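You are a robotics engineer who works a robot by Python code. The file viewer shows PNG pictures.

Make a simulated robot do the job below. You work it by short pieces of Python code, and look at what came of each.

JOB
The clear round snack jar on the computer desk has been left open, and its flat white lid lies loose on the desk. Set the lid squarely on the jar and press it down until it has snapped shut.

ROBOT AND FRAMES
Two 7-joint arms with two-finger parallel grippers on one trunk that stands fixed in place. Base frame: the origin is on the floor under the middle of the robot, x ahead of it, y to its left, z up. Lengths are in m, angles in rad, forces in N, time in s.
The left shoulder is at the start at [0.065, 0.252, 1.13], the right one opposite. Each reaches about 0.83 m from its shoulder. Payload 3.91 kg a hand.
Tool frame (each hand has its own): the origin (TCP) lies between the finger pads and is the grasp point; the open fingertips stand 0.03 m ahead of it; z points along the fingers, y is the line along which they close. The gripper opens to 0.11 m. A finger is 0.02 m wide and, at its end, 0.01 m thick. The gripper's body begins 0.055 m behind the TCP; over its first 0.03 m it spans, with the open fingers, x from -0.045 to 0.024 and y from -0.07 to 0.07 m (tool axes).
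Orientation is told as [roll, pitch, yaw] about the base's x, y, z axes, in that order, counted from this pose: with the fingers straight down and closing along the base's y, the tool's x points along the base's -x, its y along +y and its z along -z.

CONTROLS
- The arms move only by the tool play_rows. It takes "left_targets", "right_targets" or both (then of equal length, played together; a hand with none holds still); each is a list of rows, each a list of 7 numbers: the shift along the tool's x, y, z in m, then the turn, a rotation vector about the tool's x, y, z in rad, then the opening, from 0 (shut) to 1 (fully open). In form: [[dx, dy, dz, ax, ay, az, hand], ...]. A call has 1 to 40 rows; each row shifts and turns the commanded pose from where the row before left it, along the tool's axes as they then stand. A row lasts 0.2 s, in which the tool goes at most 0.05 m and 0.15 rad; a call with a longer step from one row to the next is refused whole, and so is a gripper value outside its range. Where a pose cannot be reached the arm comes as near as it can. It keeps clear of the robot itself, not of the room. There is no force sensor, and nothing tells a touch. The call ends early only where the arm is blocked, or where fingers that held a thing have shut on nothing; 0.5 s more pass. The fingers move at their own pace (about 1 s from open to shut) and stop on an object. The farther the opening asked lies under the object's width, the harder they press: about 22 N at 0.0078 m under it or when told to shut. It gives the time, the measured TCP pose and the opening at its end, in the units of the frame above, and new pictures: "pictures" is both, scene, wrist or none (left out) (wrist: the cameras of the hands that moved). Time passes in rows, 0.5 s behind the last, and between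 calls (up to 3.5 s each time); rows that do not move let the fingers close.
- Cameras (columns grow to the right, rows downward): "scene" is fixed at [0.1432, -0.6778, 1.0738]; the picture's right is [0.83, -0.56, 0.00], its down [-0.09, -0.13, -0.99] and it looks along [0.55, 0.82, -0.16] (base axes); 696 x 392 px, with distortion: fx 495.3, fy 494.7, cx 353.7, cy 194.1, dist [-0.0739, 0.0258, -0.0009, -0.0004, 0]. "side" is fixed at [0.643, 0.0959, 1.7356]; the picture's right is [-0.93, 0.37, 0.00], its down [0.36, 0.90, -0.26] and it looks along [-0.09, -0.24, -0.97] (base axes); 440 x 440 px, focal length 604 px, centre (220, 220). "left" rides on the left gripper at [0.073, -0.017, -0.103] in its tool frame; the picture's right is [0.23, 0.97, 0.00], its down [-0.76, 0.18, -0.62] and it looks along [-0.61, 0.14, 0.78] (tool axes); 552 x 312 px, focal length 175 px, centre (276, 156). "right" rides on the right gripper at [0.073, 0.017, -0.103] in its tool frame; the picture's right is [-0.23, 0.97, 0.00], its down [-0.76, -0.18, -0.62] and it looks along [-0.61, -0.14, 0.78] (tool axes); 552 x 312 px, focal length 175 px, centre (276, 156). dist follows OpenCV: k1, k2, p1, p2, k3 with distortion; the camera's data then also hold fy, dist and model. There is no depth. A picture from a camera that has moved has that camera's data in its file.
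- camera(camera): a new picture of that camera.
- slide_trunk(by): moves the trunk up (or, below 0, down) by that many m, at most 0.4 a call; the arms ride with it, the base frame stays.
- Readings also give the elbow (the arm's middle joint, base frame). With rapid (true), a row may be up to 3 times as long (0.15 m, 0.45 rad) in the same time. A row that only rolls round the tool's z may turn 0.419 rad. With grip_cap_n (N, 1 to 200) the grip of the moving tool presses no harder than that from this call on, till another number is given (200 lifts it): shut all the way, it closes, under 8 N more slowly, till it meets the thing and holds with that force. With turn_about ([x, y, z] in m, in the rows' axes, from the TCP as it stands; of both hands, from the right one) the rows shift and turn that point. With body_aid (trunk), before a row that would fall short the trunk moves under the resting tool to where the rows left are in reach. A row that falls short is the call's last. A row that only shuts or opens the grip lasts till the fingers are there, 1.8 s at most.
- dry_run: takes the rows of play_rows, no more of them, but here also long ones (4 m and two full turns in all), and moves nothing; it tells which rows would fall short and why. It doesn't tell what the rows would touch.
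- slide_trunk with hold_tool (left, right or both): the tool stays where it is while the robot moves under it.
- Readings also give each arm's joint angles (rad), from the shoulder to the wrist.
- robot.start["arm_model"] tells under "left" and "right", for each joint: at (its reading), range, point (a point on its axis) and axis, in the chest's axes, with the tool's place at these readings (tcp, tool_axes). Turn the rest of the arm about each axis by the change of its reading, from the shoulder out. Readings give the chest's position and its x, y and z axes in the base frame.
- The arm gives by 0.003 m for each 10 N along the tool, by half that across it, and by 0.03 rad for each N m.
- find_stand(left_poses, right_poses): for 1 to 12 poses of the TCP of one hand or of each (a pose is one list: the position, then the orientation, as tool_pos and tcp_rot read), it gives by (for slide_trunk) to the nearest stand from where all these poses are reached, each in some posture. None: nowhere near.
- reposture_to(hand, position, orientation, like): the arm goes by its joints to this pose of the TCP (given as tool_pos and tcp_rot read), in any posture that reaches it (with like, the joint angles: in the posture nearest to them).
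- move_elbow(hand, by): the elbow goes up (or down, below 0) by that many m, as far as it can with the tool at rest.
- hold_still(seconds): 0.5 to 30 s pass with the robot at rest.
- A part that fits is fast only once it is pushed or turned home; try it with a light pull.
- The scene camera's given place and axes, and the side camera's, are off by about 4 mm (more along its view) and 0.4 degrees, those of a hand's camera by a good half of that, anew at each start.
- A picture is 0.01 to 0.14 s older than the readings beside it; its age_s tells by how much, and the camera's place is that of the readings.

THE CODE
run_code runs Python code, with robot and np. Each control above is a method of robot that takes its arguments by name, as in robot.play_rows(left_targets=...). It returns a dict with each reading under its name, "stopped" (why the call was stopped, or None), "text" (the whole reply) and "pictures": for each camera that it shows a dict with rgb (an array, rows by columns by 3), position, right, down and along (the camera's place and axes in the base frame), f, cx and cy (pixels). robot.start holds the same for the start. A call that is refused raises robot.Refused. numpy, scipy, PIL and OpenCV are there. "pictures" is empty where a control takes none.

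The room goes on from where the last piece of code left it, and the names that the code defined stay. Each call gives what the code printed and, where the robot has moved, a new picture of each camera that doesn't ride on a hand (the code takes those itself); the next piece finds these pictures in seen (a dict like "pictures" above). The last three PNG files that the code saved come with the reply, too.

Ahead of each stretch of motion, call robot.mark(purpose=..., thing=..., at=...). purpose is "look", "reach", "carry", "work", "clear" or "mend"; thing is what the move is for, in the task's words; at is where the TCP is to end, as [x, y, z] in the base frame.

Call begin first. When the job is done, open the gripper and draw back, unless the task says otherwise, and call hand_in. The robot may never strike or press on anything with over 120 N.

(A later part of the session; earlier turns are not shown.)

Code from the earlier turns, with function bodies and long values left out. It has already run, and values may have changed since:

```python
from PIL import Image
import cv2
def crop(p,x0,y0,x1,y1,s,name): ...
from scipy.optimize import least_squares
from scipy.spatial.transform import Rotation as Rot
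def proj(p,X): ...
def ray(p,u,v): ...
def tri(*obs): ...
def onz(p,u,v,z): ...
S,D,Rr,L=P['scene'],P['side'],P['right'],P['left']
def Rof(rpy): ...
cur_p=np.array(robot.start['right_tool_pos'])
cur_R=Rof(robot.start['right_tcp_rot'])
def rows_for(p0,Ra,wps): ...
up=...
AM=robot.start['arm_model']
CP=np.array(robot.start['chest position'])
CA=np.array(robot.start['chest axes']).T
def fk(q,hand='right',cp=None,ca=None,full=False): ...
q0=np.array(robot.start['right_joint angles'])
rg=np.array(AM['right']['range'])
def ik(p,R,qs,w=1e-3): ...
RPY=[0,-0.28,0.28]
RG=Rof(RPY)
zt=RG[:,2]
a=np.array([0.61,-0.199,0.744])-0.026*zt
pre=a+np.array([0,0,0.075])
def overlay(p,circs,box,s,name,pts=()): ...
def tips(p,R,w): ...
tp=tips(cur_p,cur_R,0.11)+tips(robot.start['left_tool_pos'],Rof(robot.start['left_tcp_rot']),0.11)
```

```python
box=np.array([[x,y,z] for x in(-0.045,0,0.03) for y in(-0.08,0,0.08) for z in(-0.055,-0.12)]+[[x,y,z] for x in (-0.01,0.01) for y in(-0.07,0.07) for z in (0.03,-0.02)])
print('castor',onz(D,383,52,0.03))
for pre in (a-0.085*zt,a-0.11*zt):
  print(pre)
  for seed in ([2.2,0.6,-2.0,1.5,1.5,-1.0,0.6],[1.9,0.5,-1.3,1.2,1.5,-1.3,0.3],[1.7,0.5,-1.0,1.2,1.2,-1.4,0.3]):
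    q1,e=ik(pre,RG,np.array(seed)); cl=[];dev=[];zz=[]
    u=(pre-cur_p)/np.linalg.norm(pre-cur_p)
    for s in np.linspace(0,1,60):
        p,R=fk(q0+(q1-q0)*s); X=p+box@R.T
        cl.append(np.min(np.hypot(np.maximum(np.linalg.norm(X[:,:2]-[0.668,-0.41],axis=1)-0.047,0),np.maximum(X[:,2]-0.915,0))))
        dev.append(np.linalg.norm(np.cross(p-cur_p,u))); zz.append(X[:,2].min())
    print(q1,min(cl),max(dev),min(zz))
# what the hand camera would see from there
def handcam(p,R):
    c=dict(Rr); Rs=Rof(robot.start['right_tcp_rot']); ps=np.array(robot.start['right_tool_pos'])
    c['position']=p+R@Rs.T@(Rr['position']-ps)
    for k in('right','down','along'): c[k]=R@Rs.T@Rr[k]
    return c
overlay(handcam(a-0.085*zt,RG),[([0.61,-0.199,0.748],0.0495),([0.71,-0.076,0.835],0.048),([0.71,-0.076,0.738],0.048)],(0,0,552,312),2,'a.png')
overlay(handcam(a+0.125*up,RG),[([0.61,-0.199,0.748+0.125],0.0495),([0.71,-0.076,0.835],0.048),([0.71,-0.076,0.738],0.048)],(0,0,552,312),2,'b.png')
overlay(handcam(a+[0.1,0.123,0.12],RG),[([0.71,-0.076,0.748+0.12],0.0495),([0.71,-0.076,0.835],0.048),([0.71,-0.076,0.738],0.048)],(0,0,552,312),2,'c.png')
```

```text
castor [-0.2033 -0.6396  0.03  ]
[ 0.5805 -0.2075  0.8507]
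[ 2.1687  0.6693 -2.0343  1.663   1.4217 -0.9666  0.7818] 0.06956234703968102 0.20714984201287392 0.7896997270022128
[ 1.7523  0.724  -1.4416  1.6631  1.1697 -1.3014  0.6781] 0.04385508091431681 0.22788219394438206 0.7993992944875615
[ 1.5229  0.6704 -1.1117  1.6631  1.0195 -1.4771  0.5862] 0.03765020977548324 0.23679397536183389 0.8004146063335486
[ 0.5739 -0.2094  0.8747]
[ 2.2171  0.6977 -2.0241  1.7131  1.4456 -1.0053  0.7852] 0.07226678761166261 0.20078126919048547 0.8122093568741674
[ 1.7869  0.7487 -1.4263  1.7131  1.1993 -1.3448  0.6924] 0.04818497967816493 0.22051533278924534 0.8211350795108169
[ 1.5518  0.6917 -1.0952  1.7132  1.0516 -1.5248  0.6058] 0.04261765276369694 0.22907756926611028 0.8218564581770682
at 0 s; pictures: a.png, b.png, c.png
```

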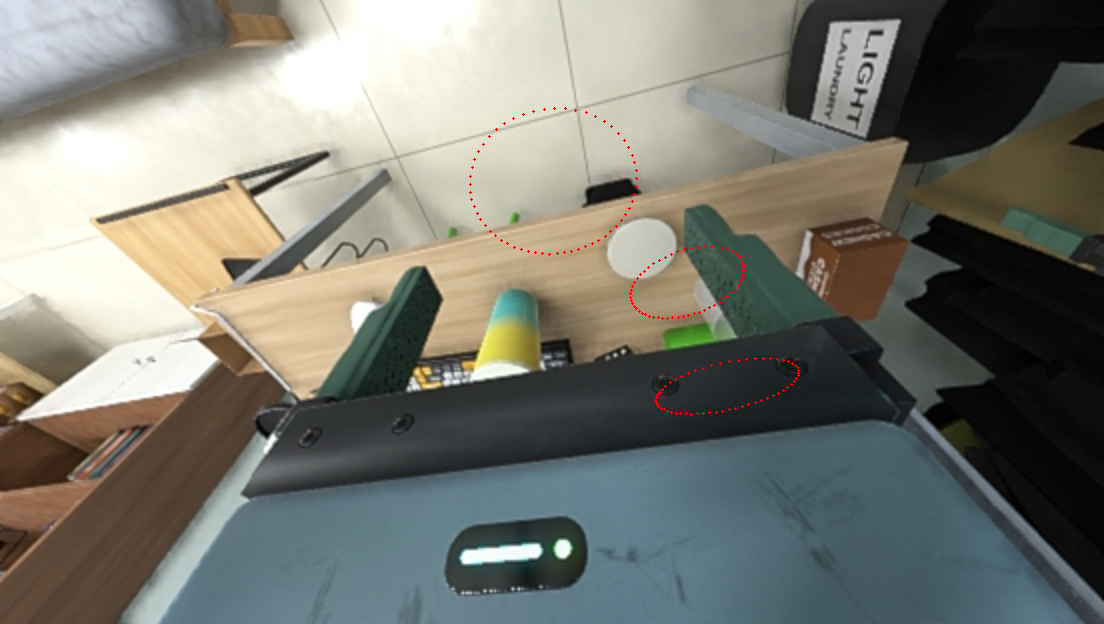

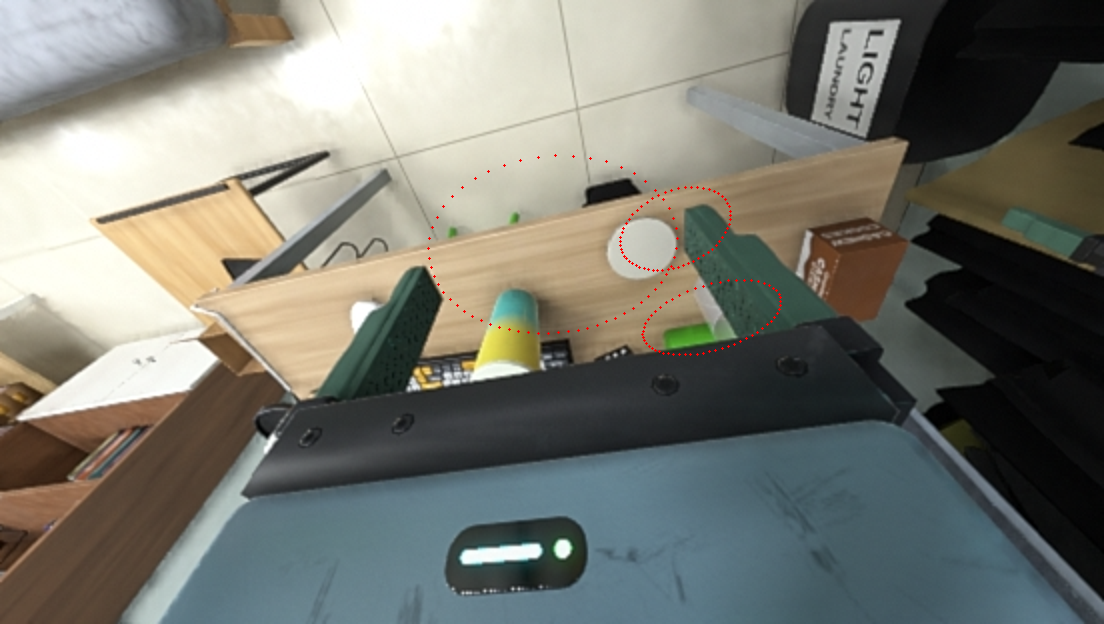

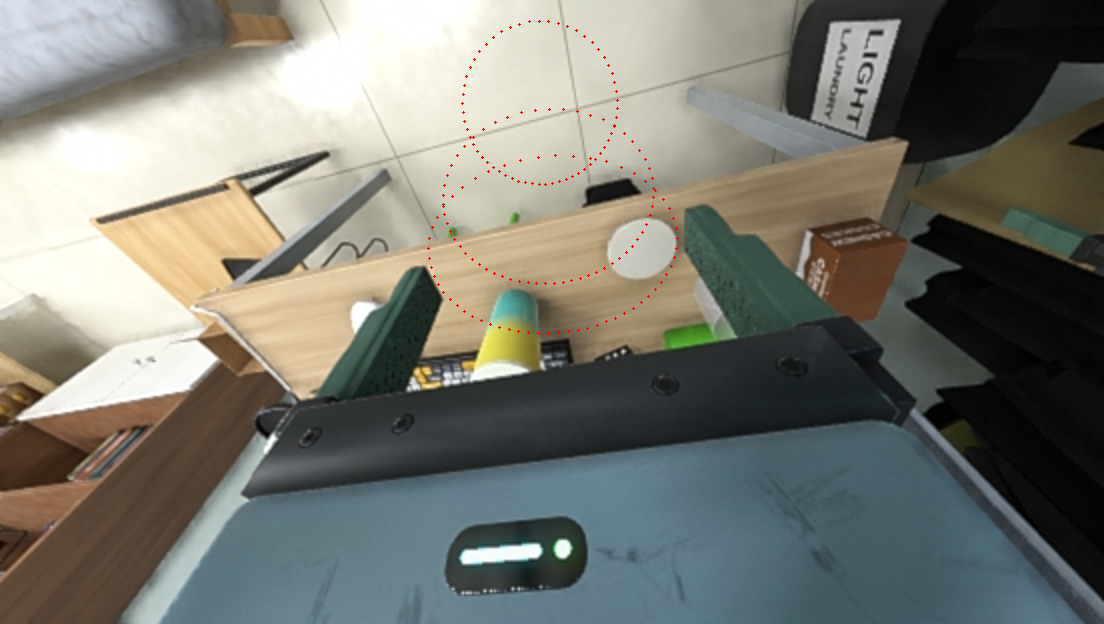

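```python
pre=a-0.10*zt
q1,e=ik(pre,RG,np.array([2.25,0.65,-2.1,1.7,1.5,-1.0,0.8])); print(q1,e)
robot.mark(purpose='reach',thing='lid',at=[float(x) for x in a])
try:
    r=robot.reposture_to(hand='right',position=[float(x) for x in pre],orientation=RPY,like=[float(x) for x in q1]); print(r['text'])
    r1=robot.camera(camera='right'); H1=r1['pictures']['right']
    Image.fromarray(H1['rgb']).resize((1104,624),Image.BICUBIC).save('a.png')
except robot.Refused as e: print(e)
```

```text
[ 2.2422  0.6681 -2.0939  1.6938  1.4663 -0.9479  0.7904] 3.0568419933764634e-07
t: 5.4
left_tool_pos: [0.6095, 0.2529, 0.863]
left_tcp_rot: [0.002, -0.002, 0.001]
left_width: 0.11
left_joint angles: [1.363, -0.281, 0.428, 1.272, -0.56, -2.009, -0.337]
left_elbow: [0.3335, 0.1699, 0.943]
right_tool_pos: [0.5764, -0.2091, 0.8657]
right_tcp_rot: [-0.002, -0.281, 0.281]
right_width: 0.1101
right_joint angles: [2.183, 0.695, -2.009, 1.696, 1.424, -1.002, 0.784]
right_elbow: [0.3349, -0.445, 1.1566]
trunk travel left (down, up): [-0.394, 0.121]
chest position: [0.0472, -0.0001, 1.1394]
chest axes: [[0.888, 0.0, -0.4598], [0.0, 1.0, -0.0001], [0.4598, 0.0001, 0.888]]
at 5 s; pictures: scene, side, a.png
```

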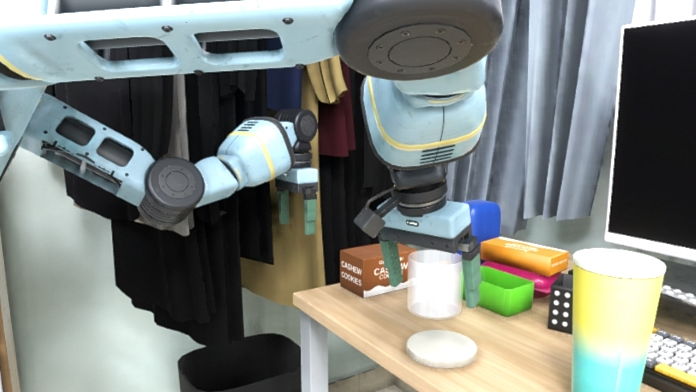

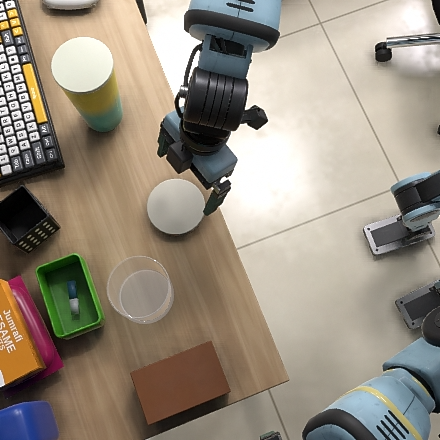

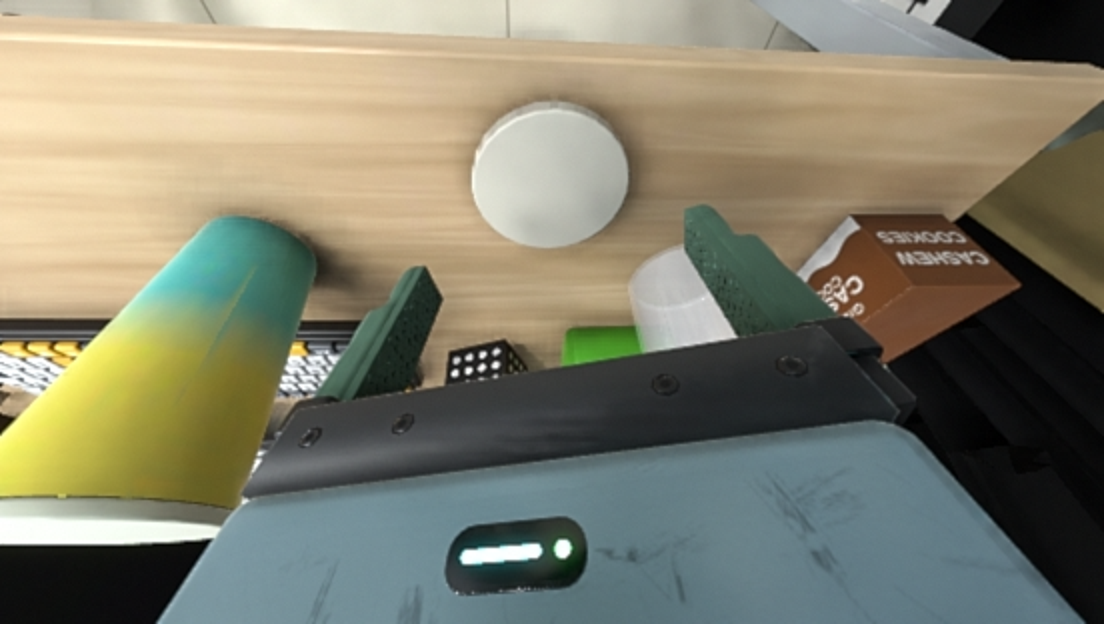

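```python
def avg(cam,n=6):
    ps=[robot.camera(camera=cam)['pictures'][cam] for _ in range(n)]
    p=dict(ps[-1]); p['rgb']=np.mean([x['rgb'] for x in ps],0).round().astype(np.uint8); return p
S1,D1,H1=avg('scene'),avg('side'),avg('right')
p1=np.array(r['right_tool_pos']);R1=Rof(r['right_tcp_rot'])
tp=tips(p1,R1,0.11)
overlay(S1,[],(375,240,495,375),9,'a.png',tp)
overlay(D1,[],(135,130,240,245),10,'b.png',tp)
overlay(H1,[],(200,35,380,185),7,'c.png',tp)
```

```text
at 5 s; pictures: a.png, b.png, c.png
```

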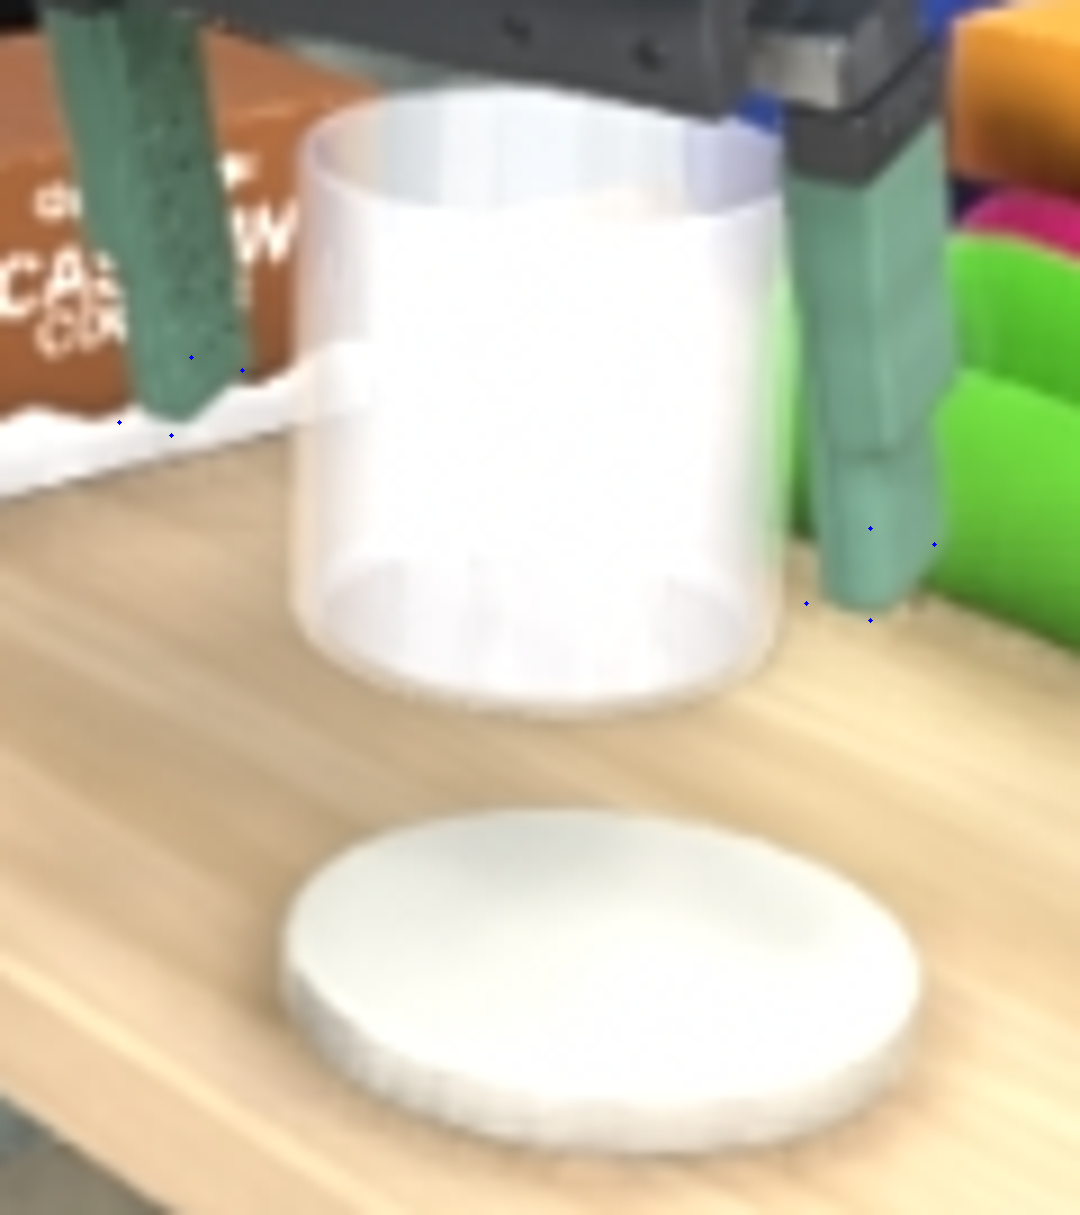

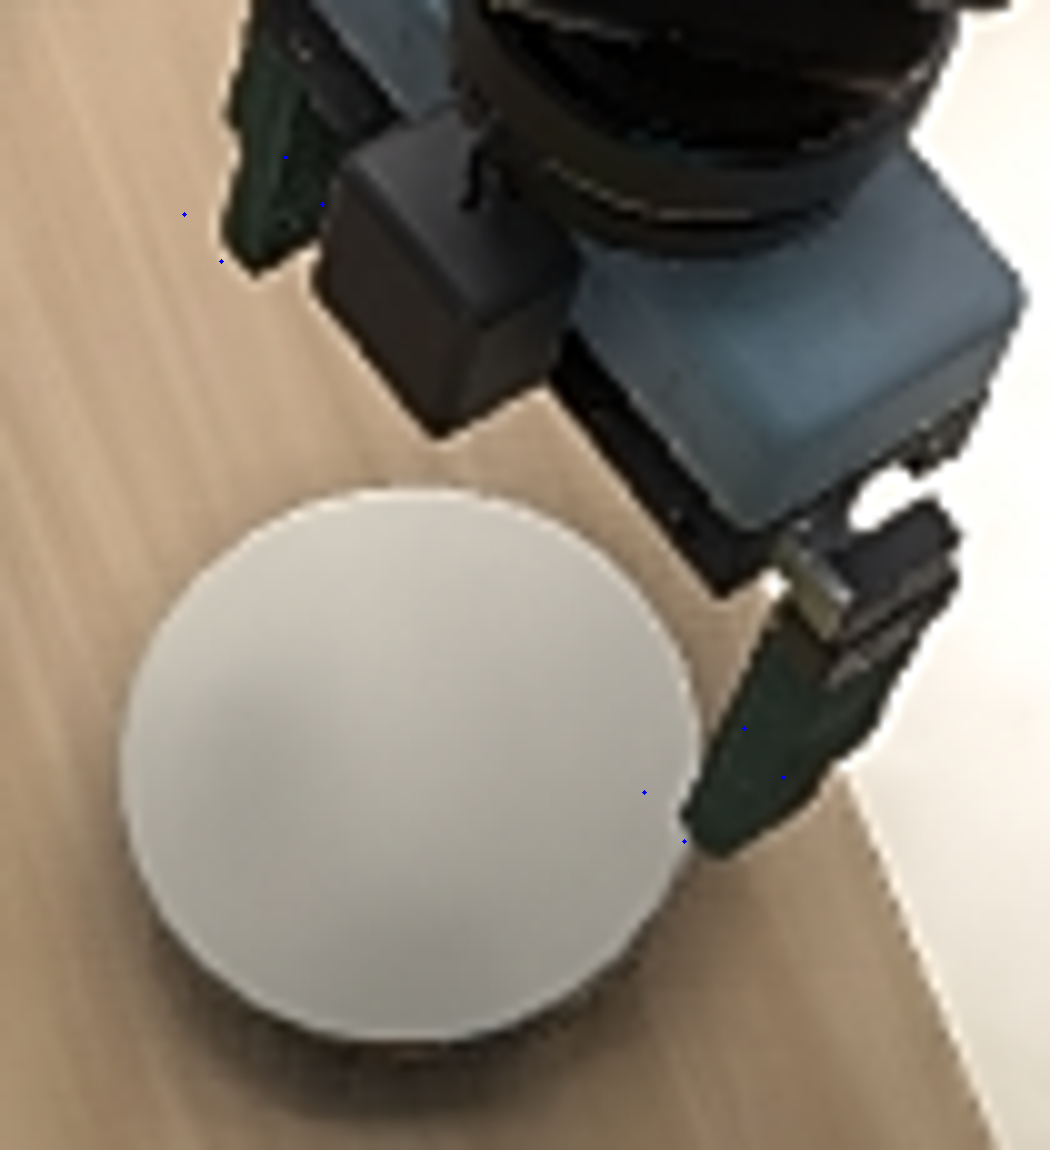

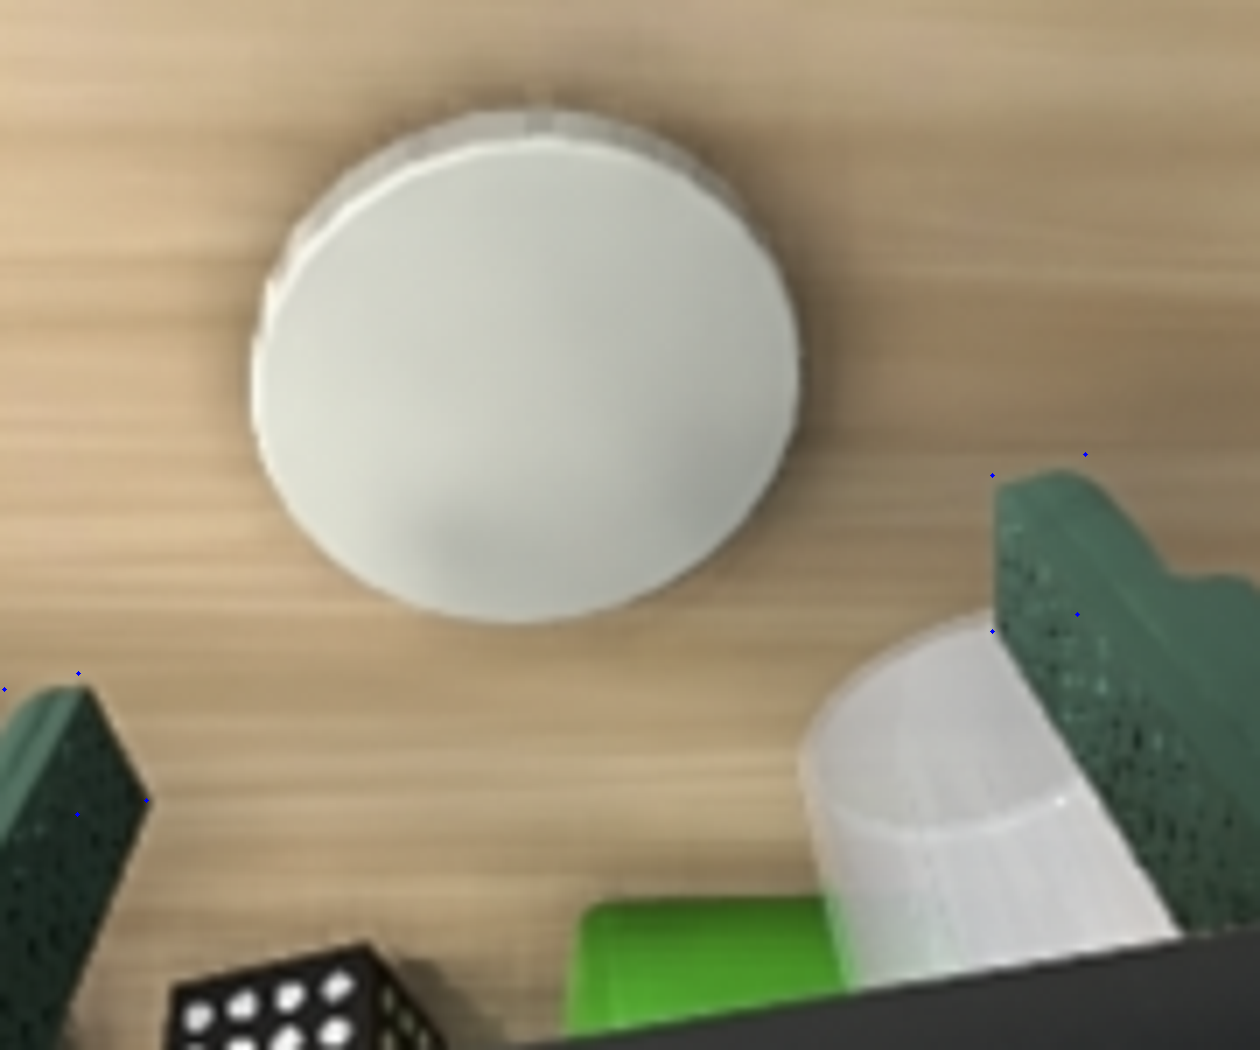

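```python
def corr(p,c):
    q=dict(p); A=np.c_[p['right'],p['down'],p['along']]
    q['position']=p['position']+A@c[:3]; B=A@Rot.from_rotvec(c[3:6]).as_matrix()
    q['right'],q['down'],q['along']=B.T; return q
def px(pts,x0,y0,s): return np.array(pts,float)/s+[x0,y0]
TT=np.linspace(0,2*np.pi,241)
def cres(p,c,r,uv,Rm=np.eye(3)):
    C=proj(p,np.array(c)+r*np.c_[np.cos(TT),np.sin(TT),0*TT]@Rm.T); A=C[:-1];d=C[1:]-A
    M=A+d/2; i=np.argmin(((uv[:,None]-M[None])**2).sum(2),1)
    e=uv-A[i]; return (d[i,0]*e[:,1]-d[i,1]*e[:,0])/np.linalg.norm(d[i],axis=1)
# circle observations: (cam id, picture, circle, points)
OB=[
('S',S1,'lt',px([(284,945),(310,893),(380,843),(470,816),(560,808),(660,815),(760,842),(850,887),(905,935),(920,975),(330,1010),(400,1058),(500,1090),(640,1102),(780,1087),(870,1048)],375,240,9)),
('S',S1,'lb',px([(330,1058),(400,1107),(500,1140),(640,1154),(780,1140),(870,1097)],375,240,9)),
('D',D1,'lt',px([(121,765),(143,660),(205,565),(300,506),(410,486),(520,505),(615,567),(680,660),(701,750),(655,905),(590,982),(500,1030),(410,1042),(300,1020),(205,960),(143,868)],135,130,10)),
('H',H1,'lt',px([(251,385),(265,460),(305,530),(380,590),(450,616),(520,623),(600,610),(690,565),(760,495),(792,430),(800,370),(780,280),(720,200),(640,152),(540,135),(440,153),(350,205),(285,280)],200,35,7)),
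('H',H1,'lb',px([(350,172),(440,122),(540,106),(640,125),(710,170)],200,35,7)),
('H',Rr,'lt',px([(718,232),(735,187),(775,155),(820,145),(865,160),(890,207),(878,250),(840,285),(790,297),(742,280)],160,80,5)),
('D',D,'jt',px([(100,770),(118,685),(175,612),(240,581),(300,574),(390,600),(455,660),(486,760),(468,842),(410,912),(340,943),(280,948),(190,922),(125,855)],90,160,6)),
('D',D,'jb',px([(176,815),(195,745),(255,680),(335,658),(420,680),(503,820),(480,900),(415,962),(335,984),(265,968)],90,160,6)),
('S',S,'jt',px([(197,187),(225,160),(290,141),(380,136),(470,146),(545,170),(594,207),(560,232),(500,240),(300,228),(230,211)],380,230,7)),
('S',S1,'jb',px([(290,605),(330,658),(410,697),(550,717),(670,706),(745,672),(782,625)],375,240,9)),
('H',H1,'jb',px([(799,765),(815,715),(860,667),(920,630),(985,607)],200,35,7)),
]
pl=np.array(robot.start['left_tool_pos']);Rl=Rof(robot.start['left_tcp_rot'])
def ft(p,R,sy,w=0.11): return p+R@np.array([0,sy*(w/2+0.005),0.03])
FO=[('S',S,ft(cur_p,cur_R,1),(3.6,1.3),0.8),('S',S,ft(cur_p,cur_R,-1),(3.7,2.1),0.8),
('S',S,ft(pl,Rl,1),(3.9,-0.8),0.6),('S',S,ft(pl,Rl,-1),(3.75,-1.1),0.6),
('S',S1,ft(p1,R1,1),(1.35,-0.8),0.5),('S',S1,ft(p1,R1,-1),(1.5,-0.5),0.5),
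('D',D,ft(cur_p,cur_R,1),(3.5,3.8),0.6),('D',D1,ft(p1,R1,-1),(3.3,2.3),0.5),('D',D1,ft(p1,R1,1),(3.3,2.5),0.5),
('H',H1,ft(p1,R1,-1,0.10),(0.9,1.0),0.4),('H',H1,ft(p1,R1,1,0.10),(0.5,0.65),0.4)]
def circs(x):
    lx,ly,lz,lr,dz,jx,jy,jz,jr=x[:9]
    return {'lt':([lx,ly,lz],lr),'lb':([lx,ly,dz],lr),'jt':([jx,jy,jz],jr),'jb':([jx,jy,dz],jr)}
def cams(x): return {'S':x[9:15],'D':x[15:21],'H':x[21:27]}
def res(x,verbose=False):
    C=circs(x);K=cams(x);out=[]
    for k,p,c,uv in OB:
        e=cres(corr(p,K[k]),*C[c],uv); out.append(e/0.5)
        if verbose: print(k,c,e.round(1))
    for k,p,X,o,sg in FO:
        e=(proj(corr(p,K[k]),X)-proj(p,X))[0]-o; out.append(e/sg)
        if verbose: print(k,e)
    for k,sc in(('S',1),('D',1),('H',0.55)): out.append(K[k]/(sc*np.array([.003,.003,.006,.005,.005,.005])))
    return np.concatenate(out)
x0=np.r_[0.61,-0.199,0.748,0.0495,0.738,0.71,-0.076,0.835,0.048,np.zeros(18)]
sol=least_squares(res,x0,x_scale=0.001); X=sol.x; res(X,True)
print(X[:9]);print(np.sqrt(np.diag(np.linalg.inv(sol.jac.T@sol.jac)))[:9]);print(cams(X))
C=circs(X);K=cams(X)
overlay(corr(S1,K['S']),C.values(),(375,240,495,375),9,'a.png',tp)
overlay(corr(D1,K['D']),C.values(),(95,130,240,335),6,'b.png',tp)
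overlay(corr(H1,K['H']),C.values(),(200,35,380,185),7,'c.png',tp)
```

```text
S lt [ 0.7 -0.6 -0.2  0.4  0.7  0.8  0.5  0.   0.2  0.3  0.4  1.   1.   0.4  0.2 -0.2]
S lb [-0.2  0.3  0.3 -0.1 -0.1 -0.6]
D lt [-0.   0.1  0.5  0.3  0.1  0.  -0.2 -0.1  0.1 -0.3  0.2  0.2 -0.1 -0.4 -0.4 -0.4]
H lt [ 0.  -0.2 -0.1  0.1  0.3  0.3  0.1 -0.2 -0.2 -0.  -0.2 -0.3 -0.2  0.1  0.  -0.3 -0.8 -0.7]
H lb [-0.2  0.   0.2  0.3 -0.1]
H lt [ 0.4  0.4  0.4  0.4  0.  -0.2 -0.2 -0.1 -0.1 -0.2]
D jt [ 1.   1.3  1.6  1.1  0.8  0.3  0.5  0.9  1.1  0.8 -0.  -0.4 -0.2  0.2]
D jb [-1.3 -1.3 -1.3 -1.8 -2.2 -0.8 -0.5 -0.5 -0.4 -0.6]
S jt [ 0.7 -0.4 -0.   0.1 -0.1 -0.8  1.   0.7 -0.1 -0.7 -0. ]
S jb [ 0.2 -0.3  0.2  0.1 -0.2 -1.   0.6]
H jb [-0.2 -0.2 -0.1  0.   0.2]
S [-0.0623 -0.3134]
S [-0.9723 -0.1208]
S [-0.6155 -0.3667]
S [-0.6776  0.1174]
S [0.7786 0.4265]
S [-0.0478  0.651 ]
D [-0.1351 -0.4713]
D [ 0.387  -0.1849]
D [-0.1525 -0.6105]
H [ 0.6302 -0.0281]
H [-0.3201  0.4127]
[ 0.6108 -0.2007  0.7507  0.0495  0.7416  0.7102 -0.0765  0.8359  0.0469]
[0.0004 0.0003 0.0006 0.0002 0.0006 0.0007 0.0005 0.0006 0.0002]
{'S': array([ 0.0005, -0.002 , -0.0046, -0.003 , -0.0067, -0.0063]), 'D': array([-0.0017,  0.0019, -0.0056,  0.0051, -0.0032, -0.0044]), 'H': array([-0.0011, -0.0007, -0.0017, -0.0006,  0.0017,  0.0028])}
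at 5 s; pictures: a.png, b.png, c.png
```

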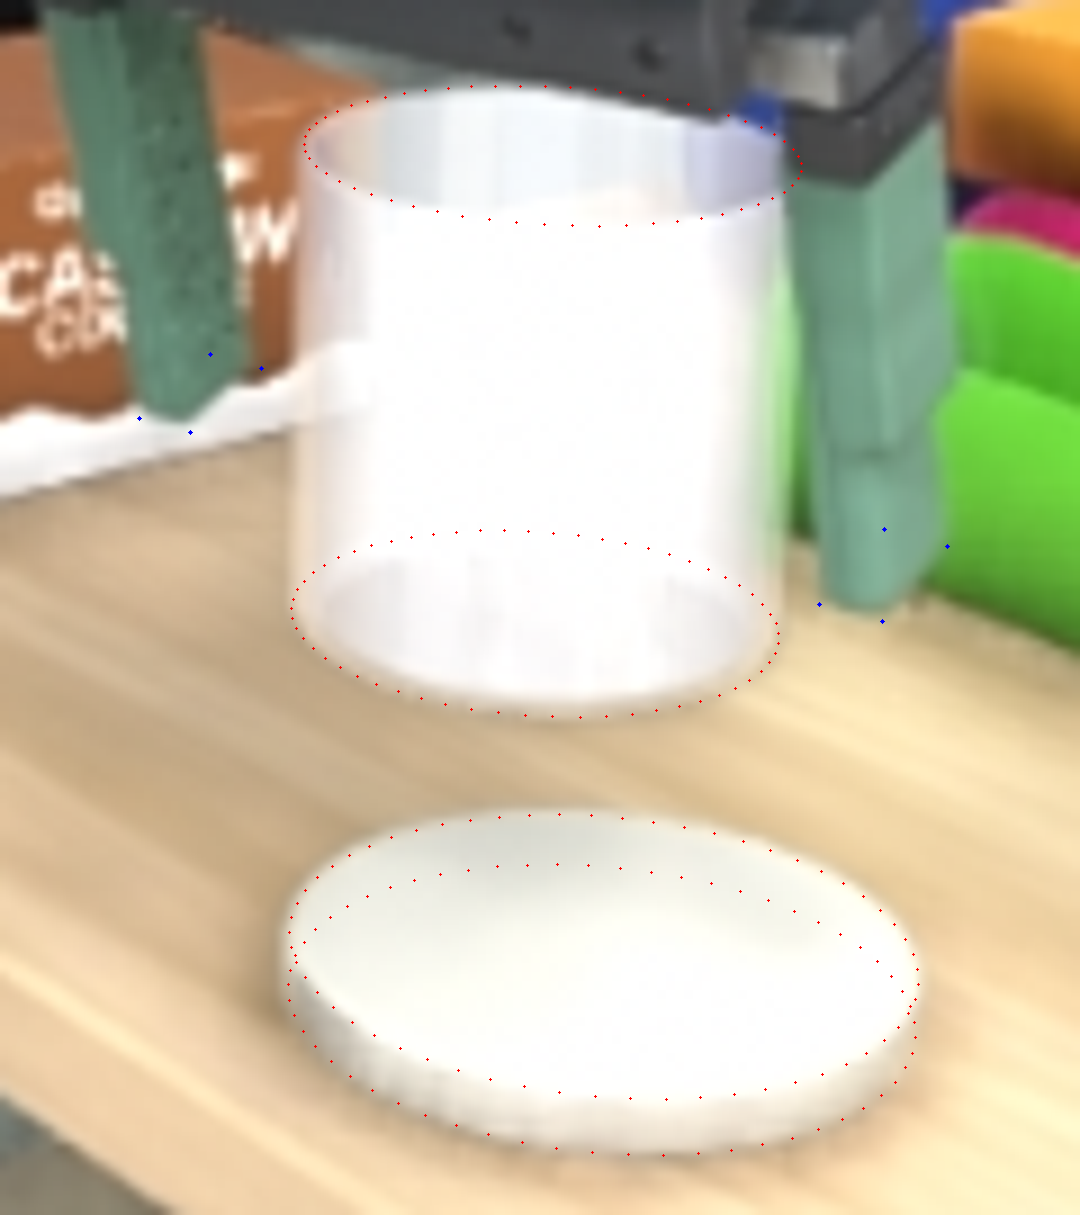

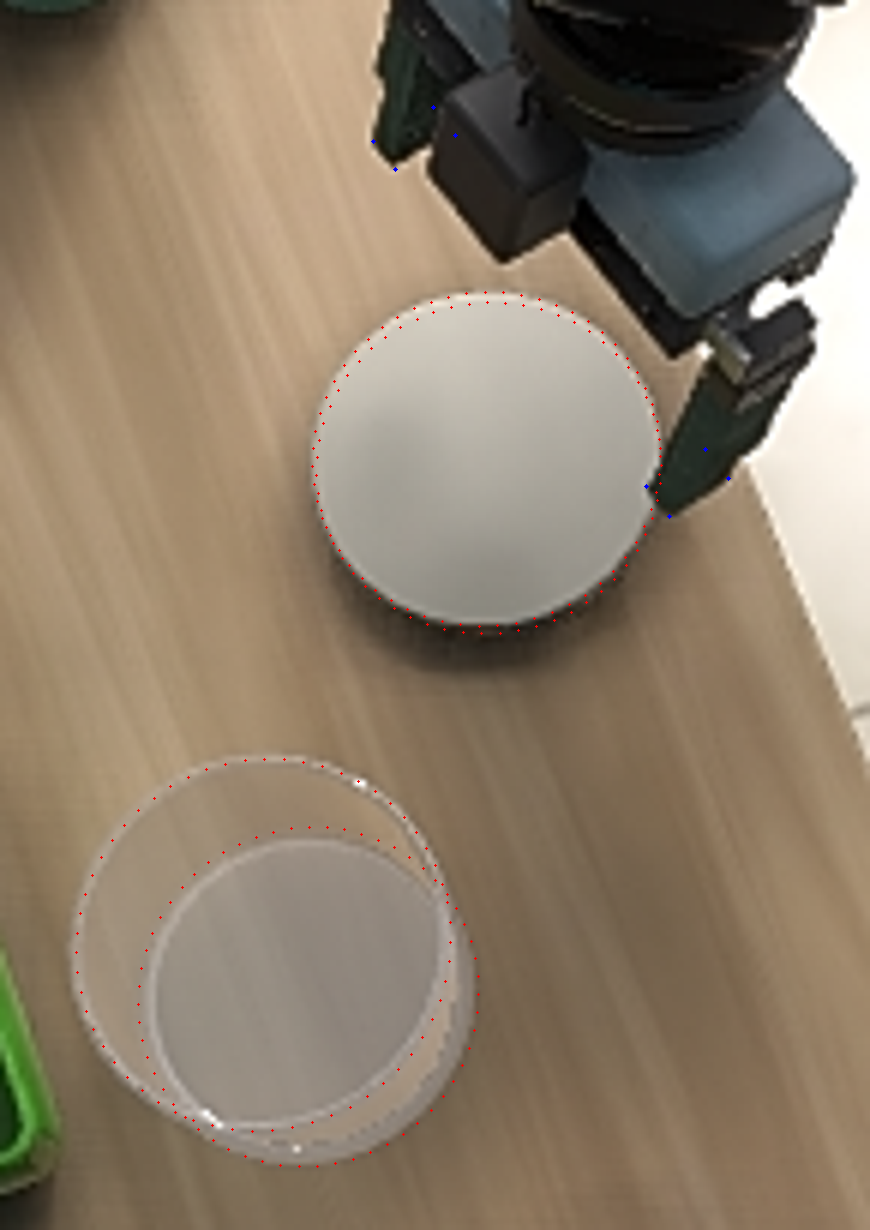

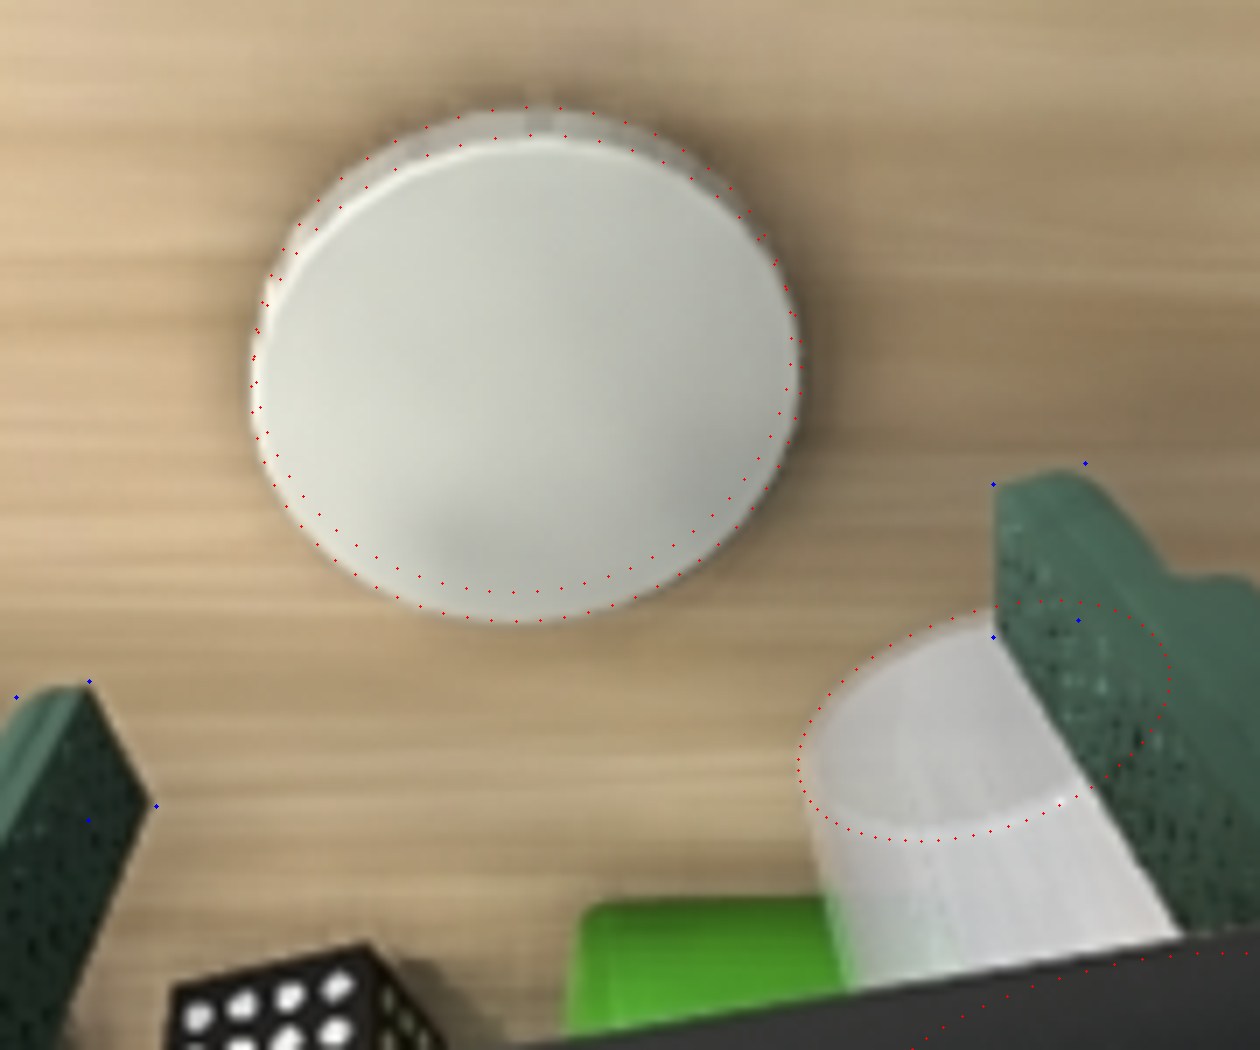

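```python
OB[7]=('D',D,'jb',OB[7][3][5:])
sol=least_squares(res,x0,x_scale=0.001); X=sol.x; res(X,True)
print(X[:9]);print(cams(X)); K=cams(X);C=circs(X)
lidc=np.array([X[0],X[1],X[4]]); jar=X[5:8].copy()
g=lidc+[0,0,0.0042]-0.03*zt; print(g)
rows=rows_for(pre,RG,[(g,RG,1),(g+0.12*up,RG,1),(g+jar-lidc+0.025*up,RG,1),(g+jar-lidc-0.025*up,RG,1)])
print(robot.dry_run(right_targets=rows)['text'])
```

```text
S lt [ 0.6 -0.7 -0.2  0.4  0.7  0.8  0.5  0.1  0.2  0.3  0.3  0.9  0.9  0.3  0.1 -0.3]
S lb [-0.1  0.5  0.5  0.2  0.2 -0.3]
D lt [-0.1 -0.1  0.3  0.1 -0.2 -0.2 -0.3 -0.1  0.1 -0.1  0.4  0.4  0.1 -0.2 -0.2 -0.3]
H lt [ 0.  -0.2 -0.   0.1  0.3  0.3  0.1 -0.3 -0.2 -0.1 -0.3 -0.4 -0.3 -0.  -0.1 -0.4 -0.8 -0.7]
H lb [-0.1  0.2  0.3  0.4 -0.1]
H lt [ 0.5  0.4  0.4  0.4  0.  -0.3 -0.2 -0.1 -0.2 -0.1]
D jt [ 0.5  0.6  0.8  0.3 -0.  -0.3  0.   0.7  1.1  0.9  0.1 -0.4 -0.3 -0.1]
D jb [-0.9 -0.3 -0.2 -0.1 -0.5]
S jt [ 0.4 -0.4 -0.   0.1 -0.2 -0.9  0.5  0.4 -0.4 -1.  -0.3]
S jb [-0.2 -0.3  0.3  0.2 -0.2 -1.1  0.1]
H jb [-0.6 -0.4 -0.3 -0.1  0.1]
S [-0.2165 -0.3522]
S [-0.9604 -0.121 ]
S [-0.7853 -0.4591]
S [-0.8186  0.0396]
S [0.7699 0.4503]
S [0.0454 0.6934]
D [0.0471 0.1548]
D [ 0.3688 -0.3537]
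D [-0.2849 -0.695 ]
H [0.52   0.0522]
H [-0.3406  0.4138]
[ 0.6108 -0.2005  0.7507  0.0495  0.742   0.7101 -0.0768  0.8357  0.0476]
{'S': array([ 0.0004, -0.0025, -0.0038, -0.0037, -0.0063, -0.0057]), 'D': array([-0.0024, -0.0007, -0.0067,  0.0023, -0.0021, -0.0061]), 'H': array([-0.0011, -0.0007, -0.0016, -0.0001,  0.0015,  0.0032])}
[ 0.6028 -0.2028  0.7751]
every row is in reach
at 5 s; pictures: scene, side
```

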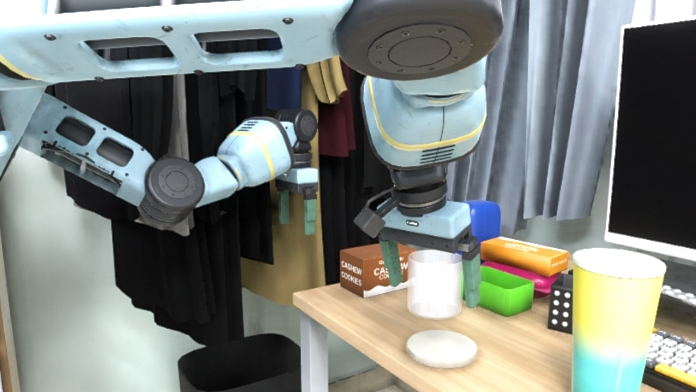

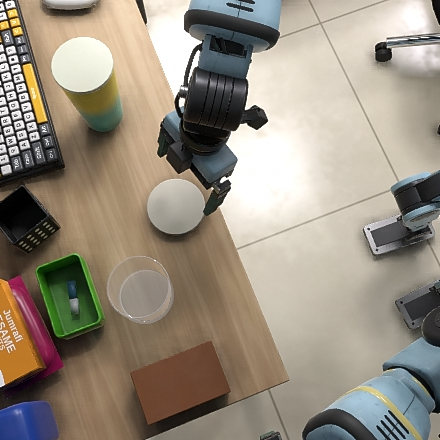

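```python
g=lidc+[0,0,0.004]-0.03*zt
cmd=(pre+p1)/2
def go(wps,R=None,pictures='none',**kw):
    global cmd,last
    rows=rows_for(cmd,RG,[(w,RG,h) for w,h in wps])
    last=robot.play_rows(right_targets=rows,**kw); cmd=np.array(wps[-1][0])
    print('stopped',last['stopped'],'t',last['t'],'cmd',cmd,'pos',last['right_tool_pos'],last['right_tcp_rot'],last['right_width'],last['right_joint angles'])
    return last
robot.mark(purpose='reach',thing='lid',at=[float(x) for x in g])
s0=cmd.copy()
go([(s0+(g-s0)*s,1) for s in (0.15,0.42,0.68,0.86,0.96,1.0)])
S2,D2,H2=avg('scene'),avg('side'),avg('right')
p2=np.array(last['right_tool_pos']);R2=Rof(last['right_tcp_rot']);tp=tips(p2,R2,0.11)
overlay(corr(S2,K['S']),C.values(),(375,280,505,390),9,'a.png',tp)
overlay(corr(D2,K['D']),C.values(),(125,150,235,260),9,'b.png',tp)
overlay(corr(H2,K['H']),C.values(),(190,60,380,185),7,'c.png',tp)
```

```text
stopped None t 6.9 cmd [ 0.6028 -0.2028  0.7749] pos [0.6036, -0.2019, 0.7753] [-0.001, -0.281, 0.28] 0.1101 [1.993, 0.569, -2.028, 1.45, 1.374, -0.862, 0.73]
at 7 s; pictures: scene, side, a.png, b.png, c.png
```

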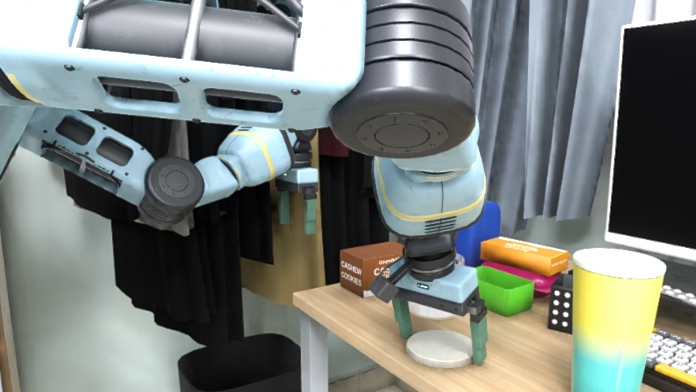

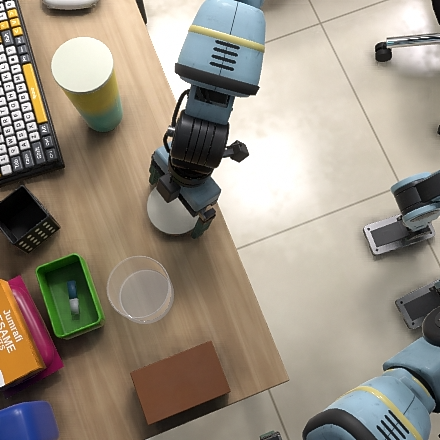

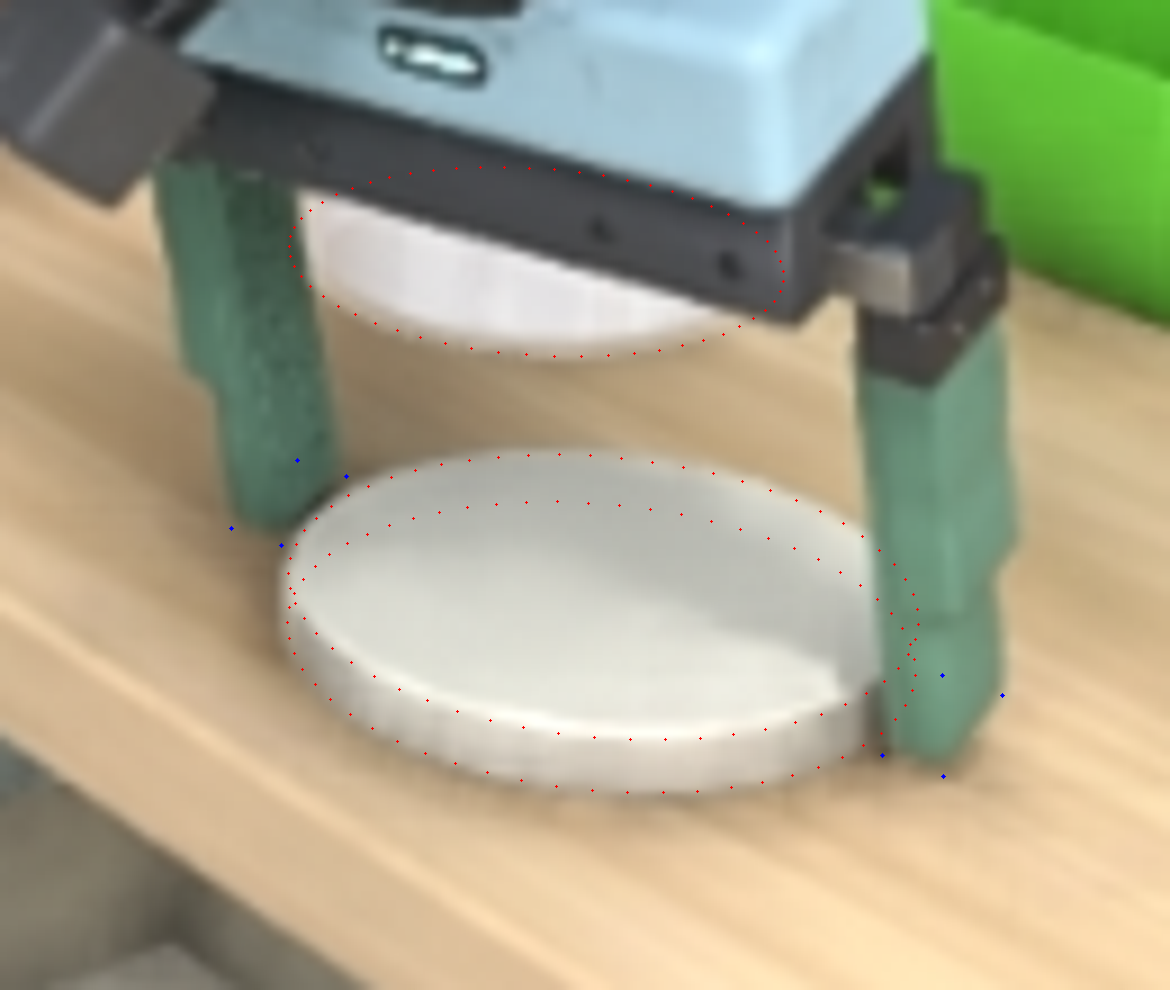

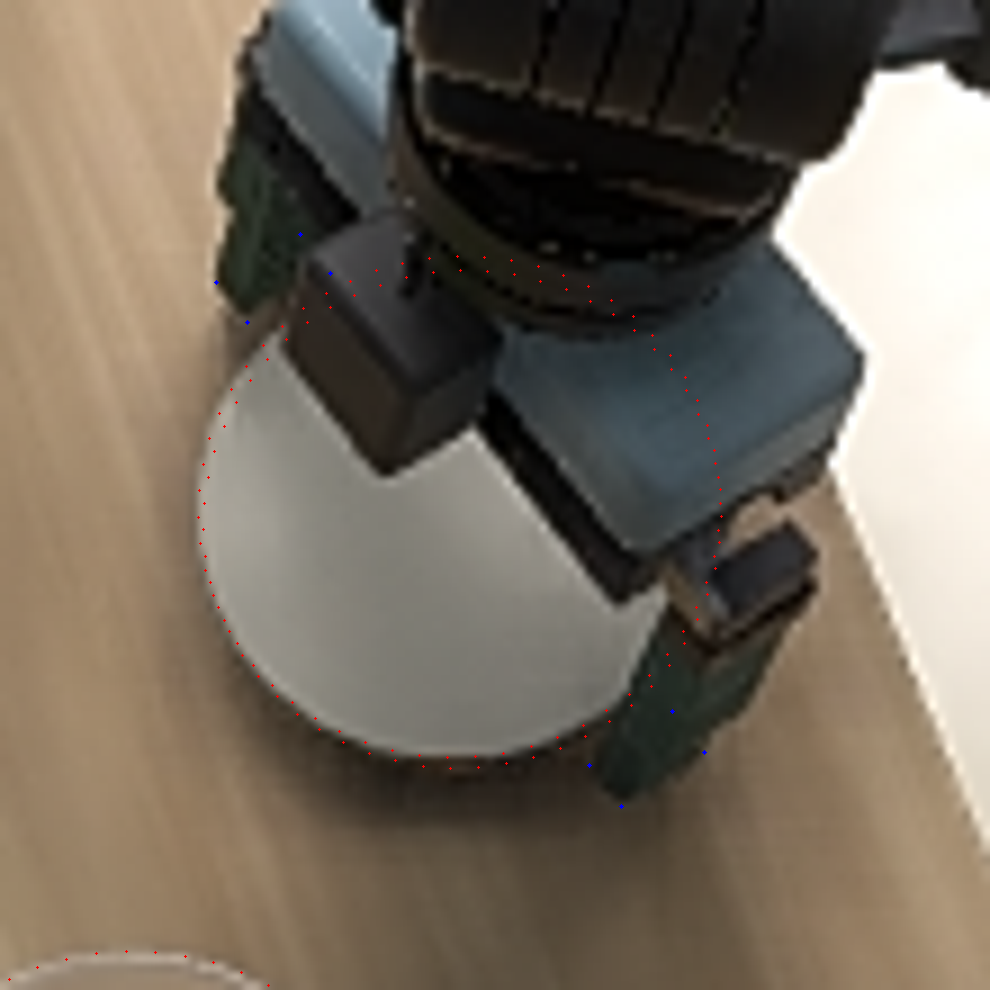

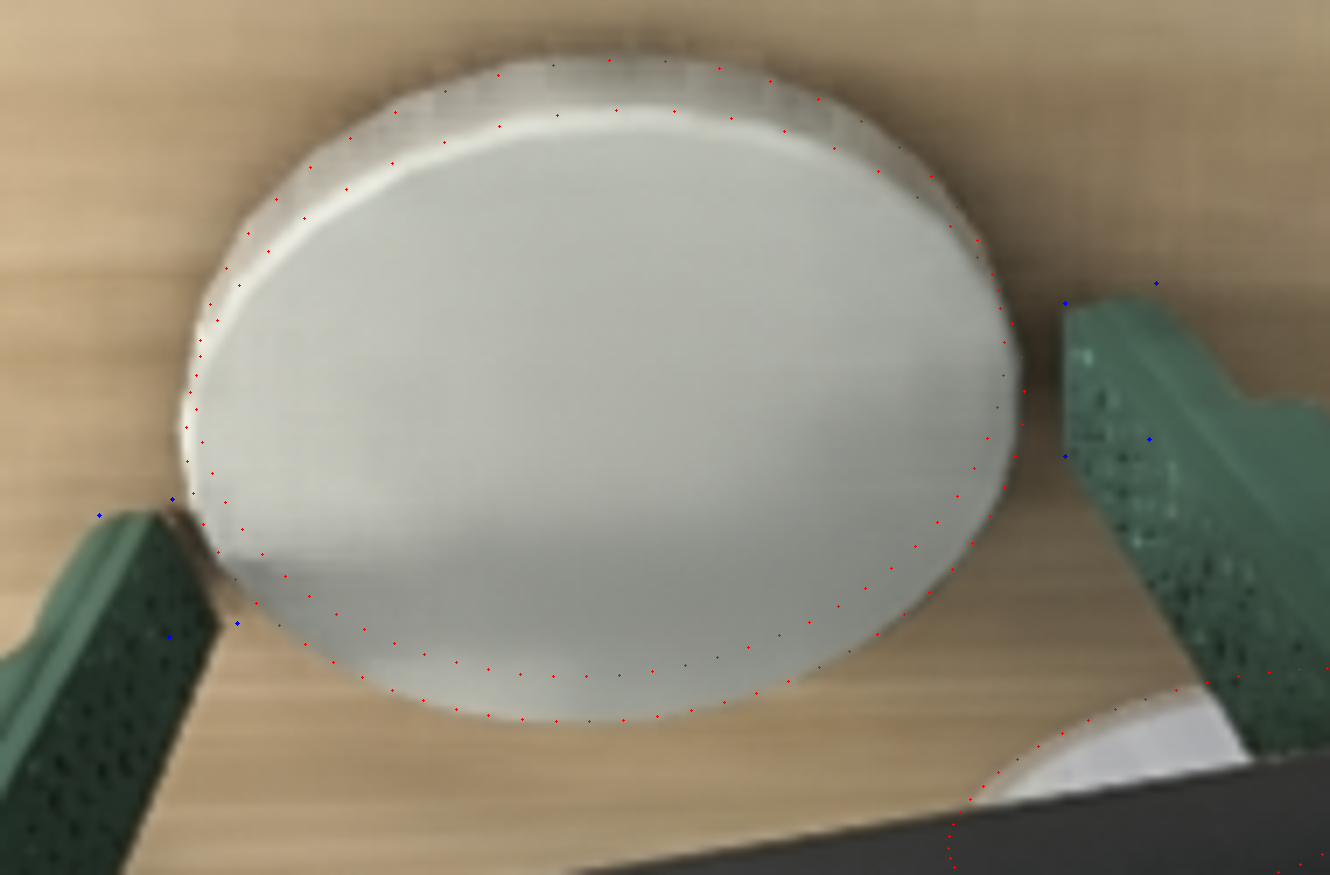

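```python
rr=robot.camera(camera='right'); print(rr['text']); print(H2['position'],handcam(p2,R2)['position'],H1['position'],handcam(p1,R1)['position'])
go([(g,0)])
S3,D3,H3=avg('scene'),avg('side'),avg('right')
p3=np.array(last['right_tool_pos']);R3=Rof(last['right_tcp_rot']);tp=tips(p3,R3,last['right_width'])
print(H3['position'],handcam(p3,R3)['position'])
overlay(corr(S3,K['S']),C.values(),(375,280,505,390),9,'a.png',tp)
overlay(corr(H3,K['H']),C.values(),(190,60,380,185),7,'c.png',tp)
```

```text
taken
[ 0.5041 -0.2138  0.8548] [ 0.5041 -0.2127  0.853 ] [ 0.4776 -0.2197  0.9432] [ 0.4769 -0.2199  0.9434]
stopped None t 7.9 cmd [ 0.6028 -0.2028  0.7749] pos [0.6035, -0.2018, 0.7753] [-0.001, -0.281, 0.28] 0.0971 [1.993, 0.569, -2.026, 1.452, 1.372, -0.862, 0.73]
[ 0.504  -0.2137  0.8548] [ 0.504  -0.2126  0.853 ]
at 8 s; pictures: scene, side, a.png, c.png
```

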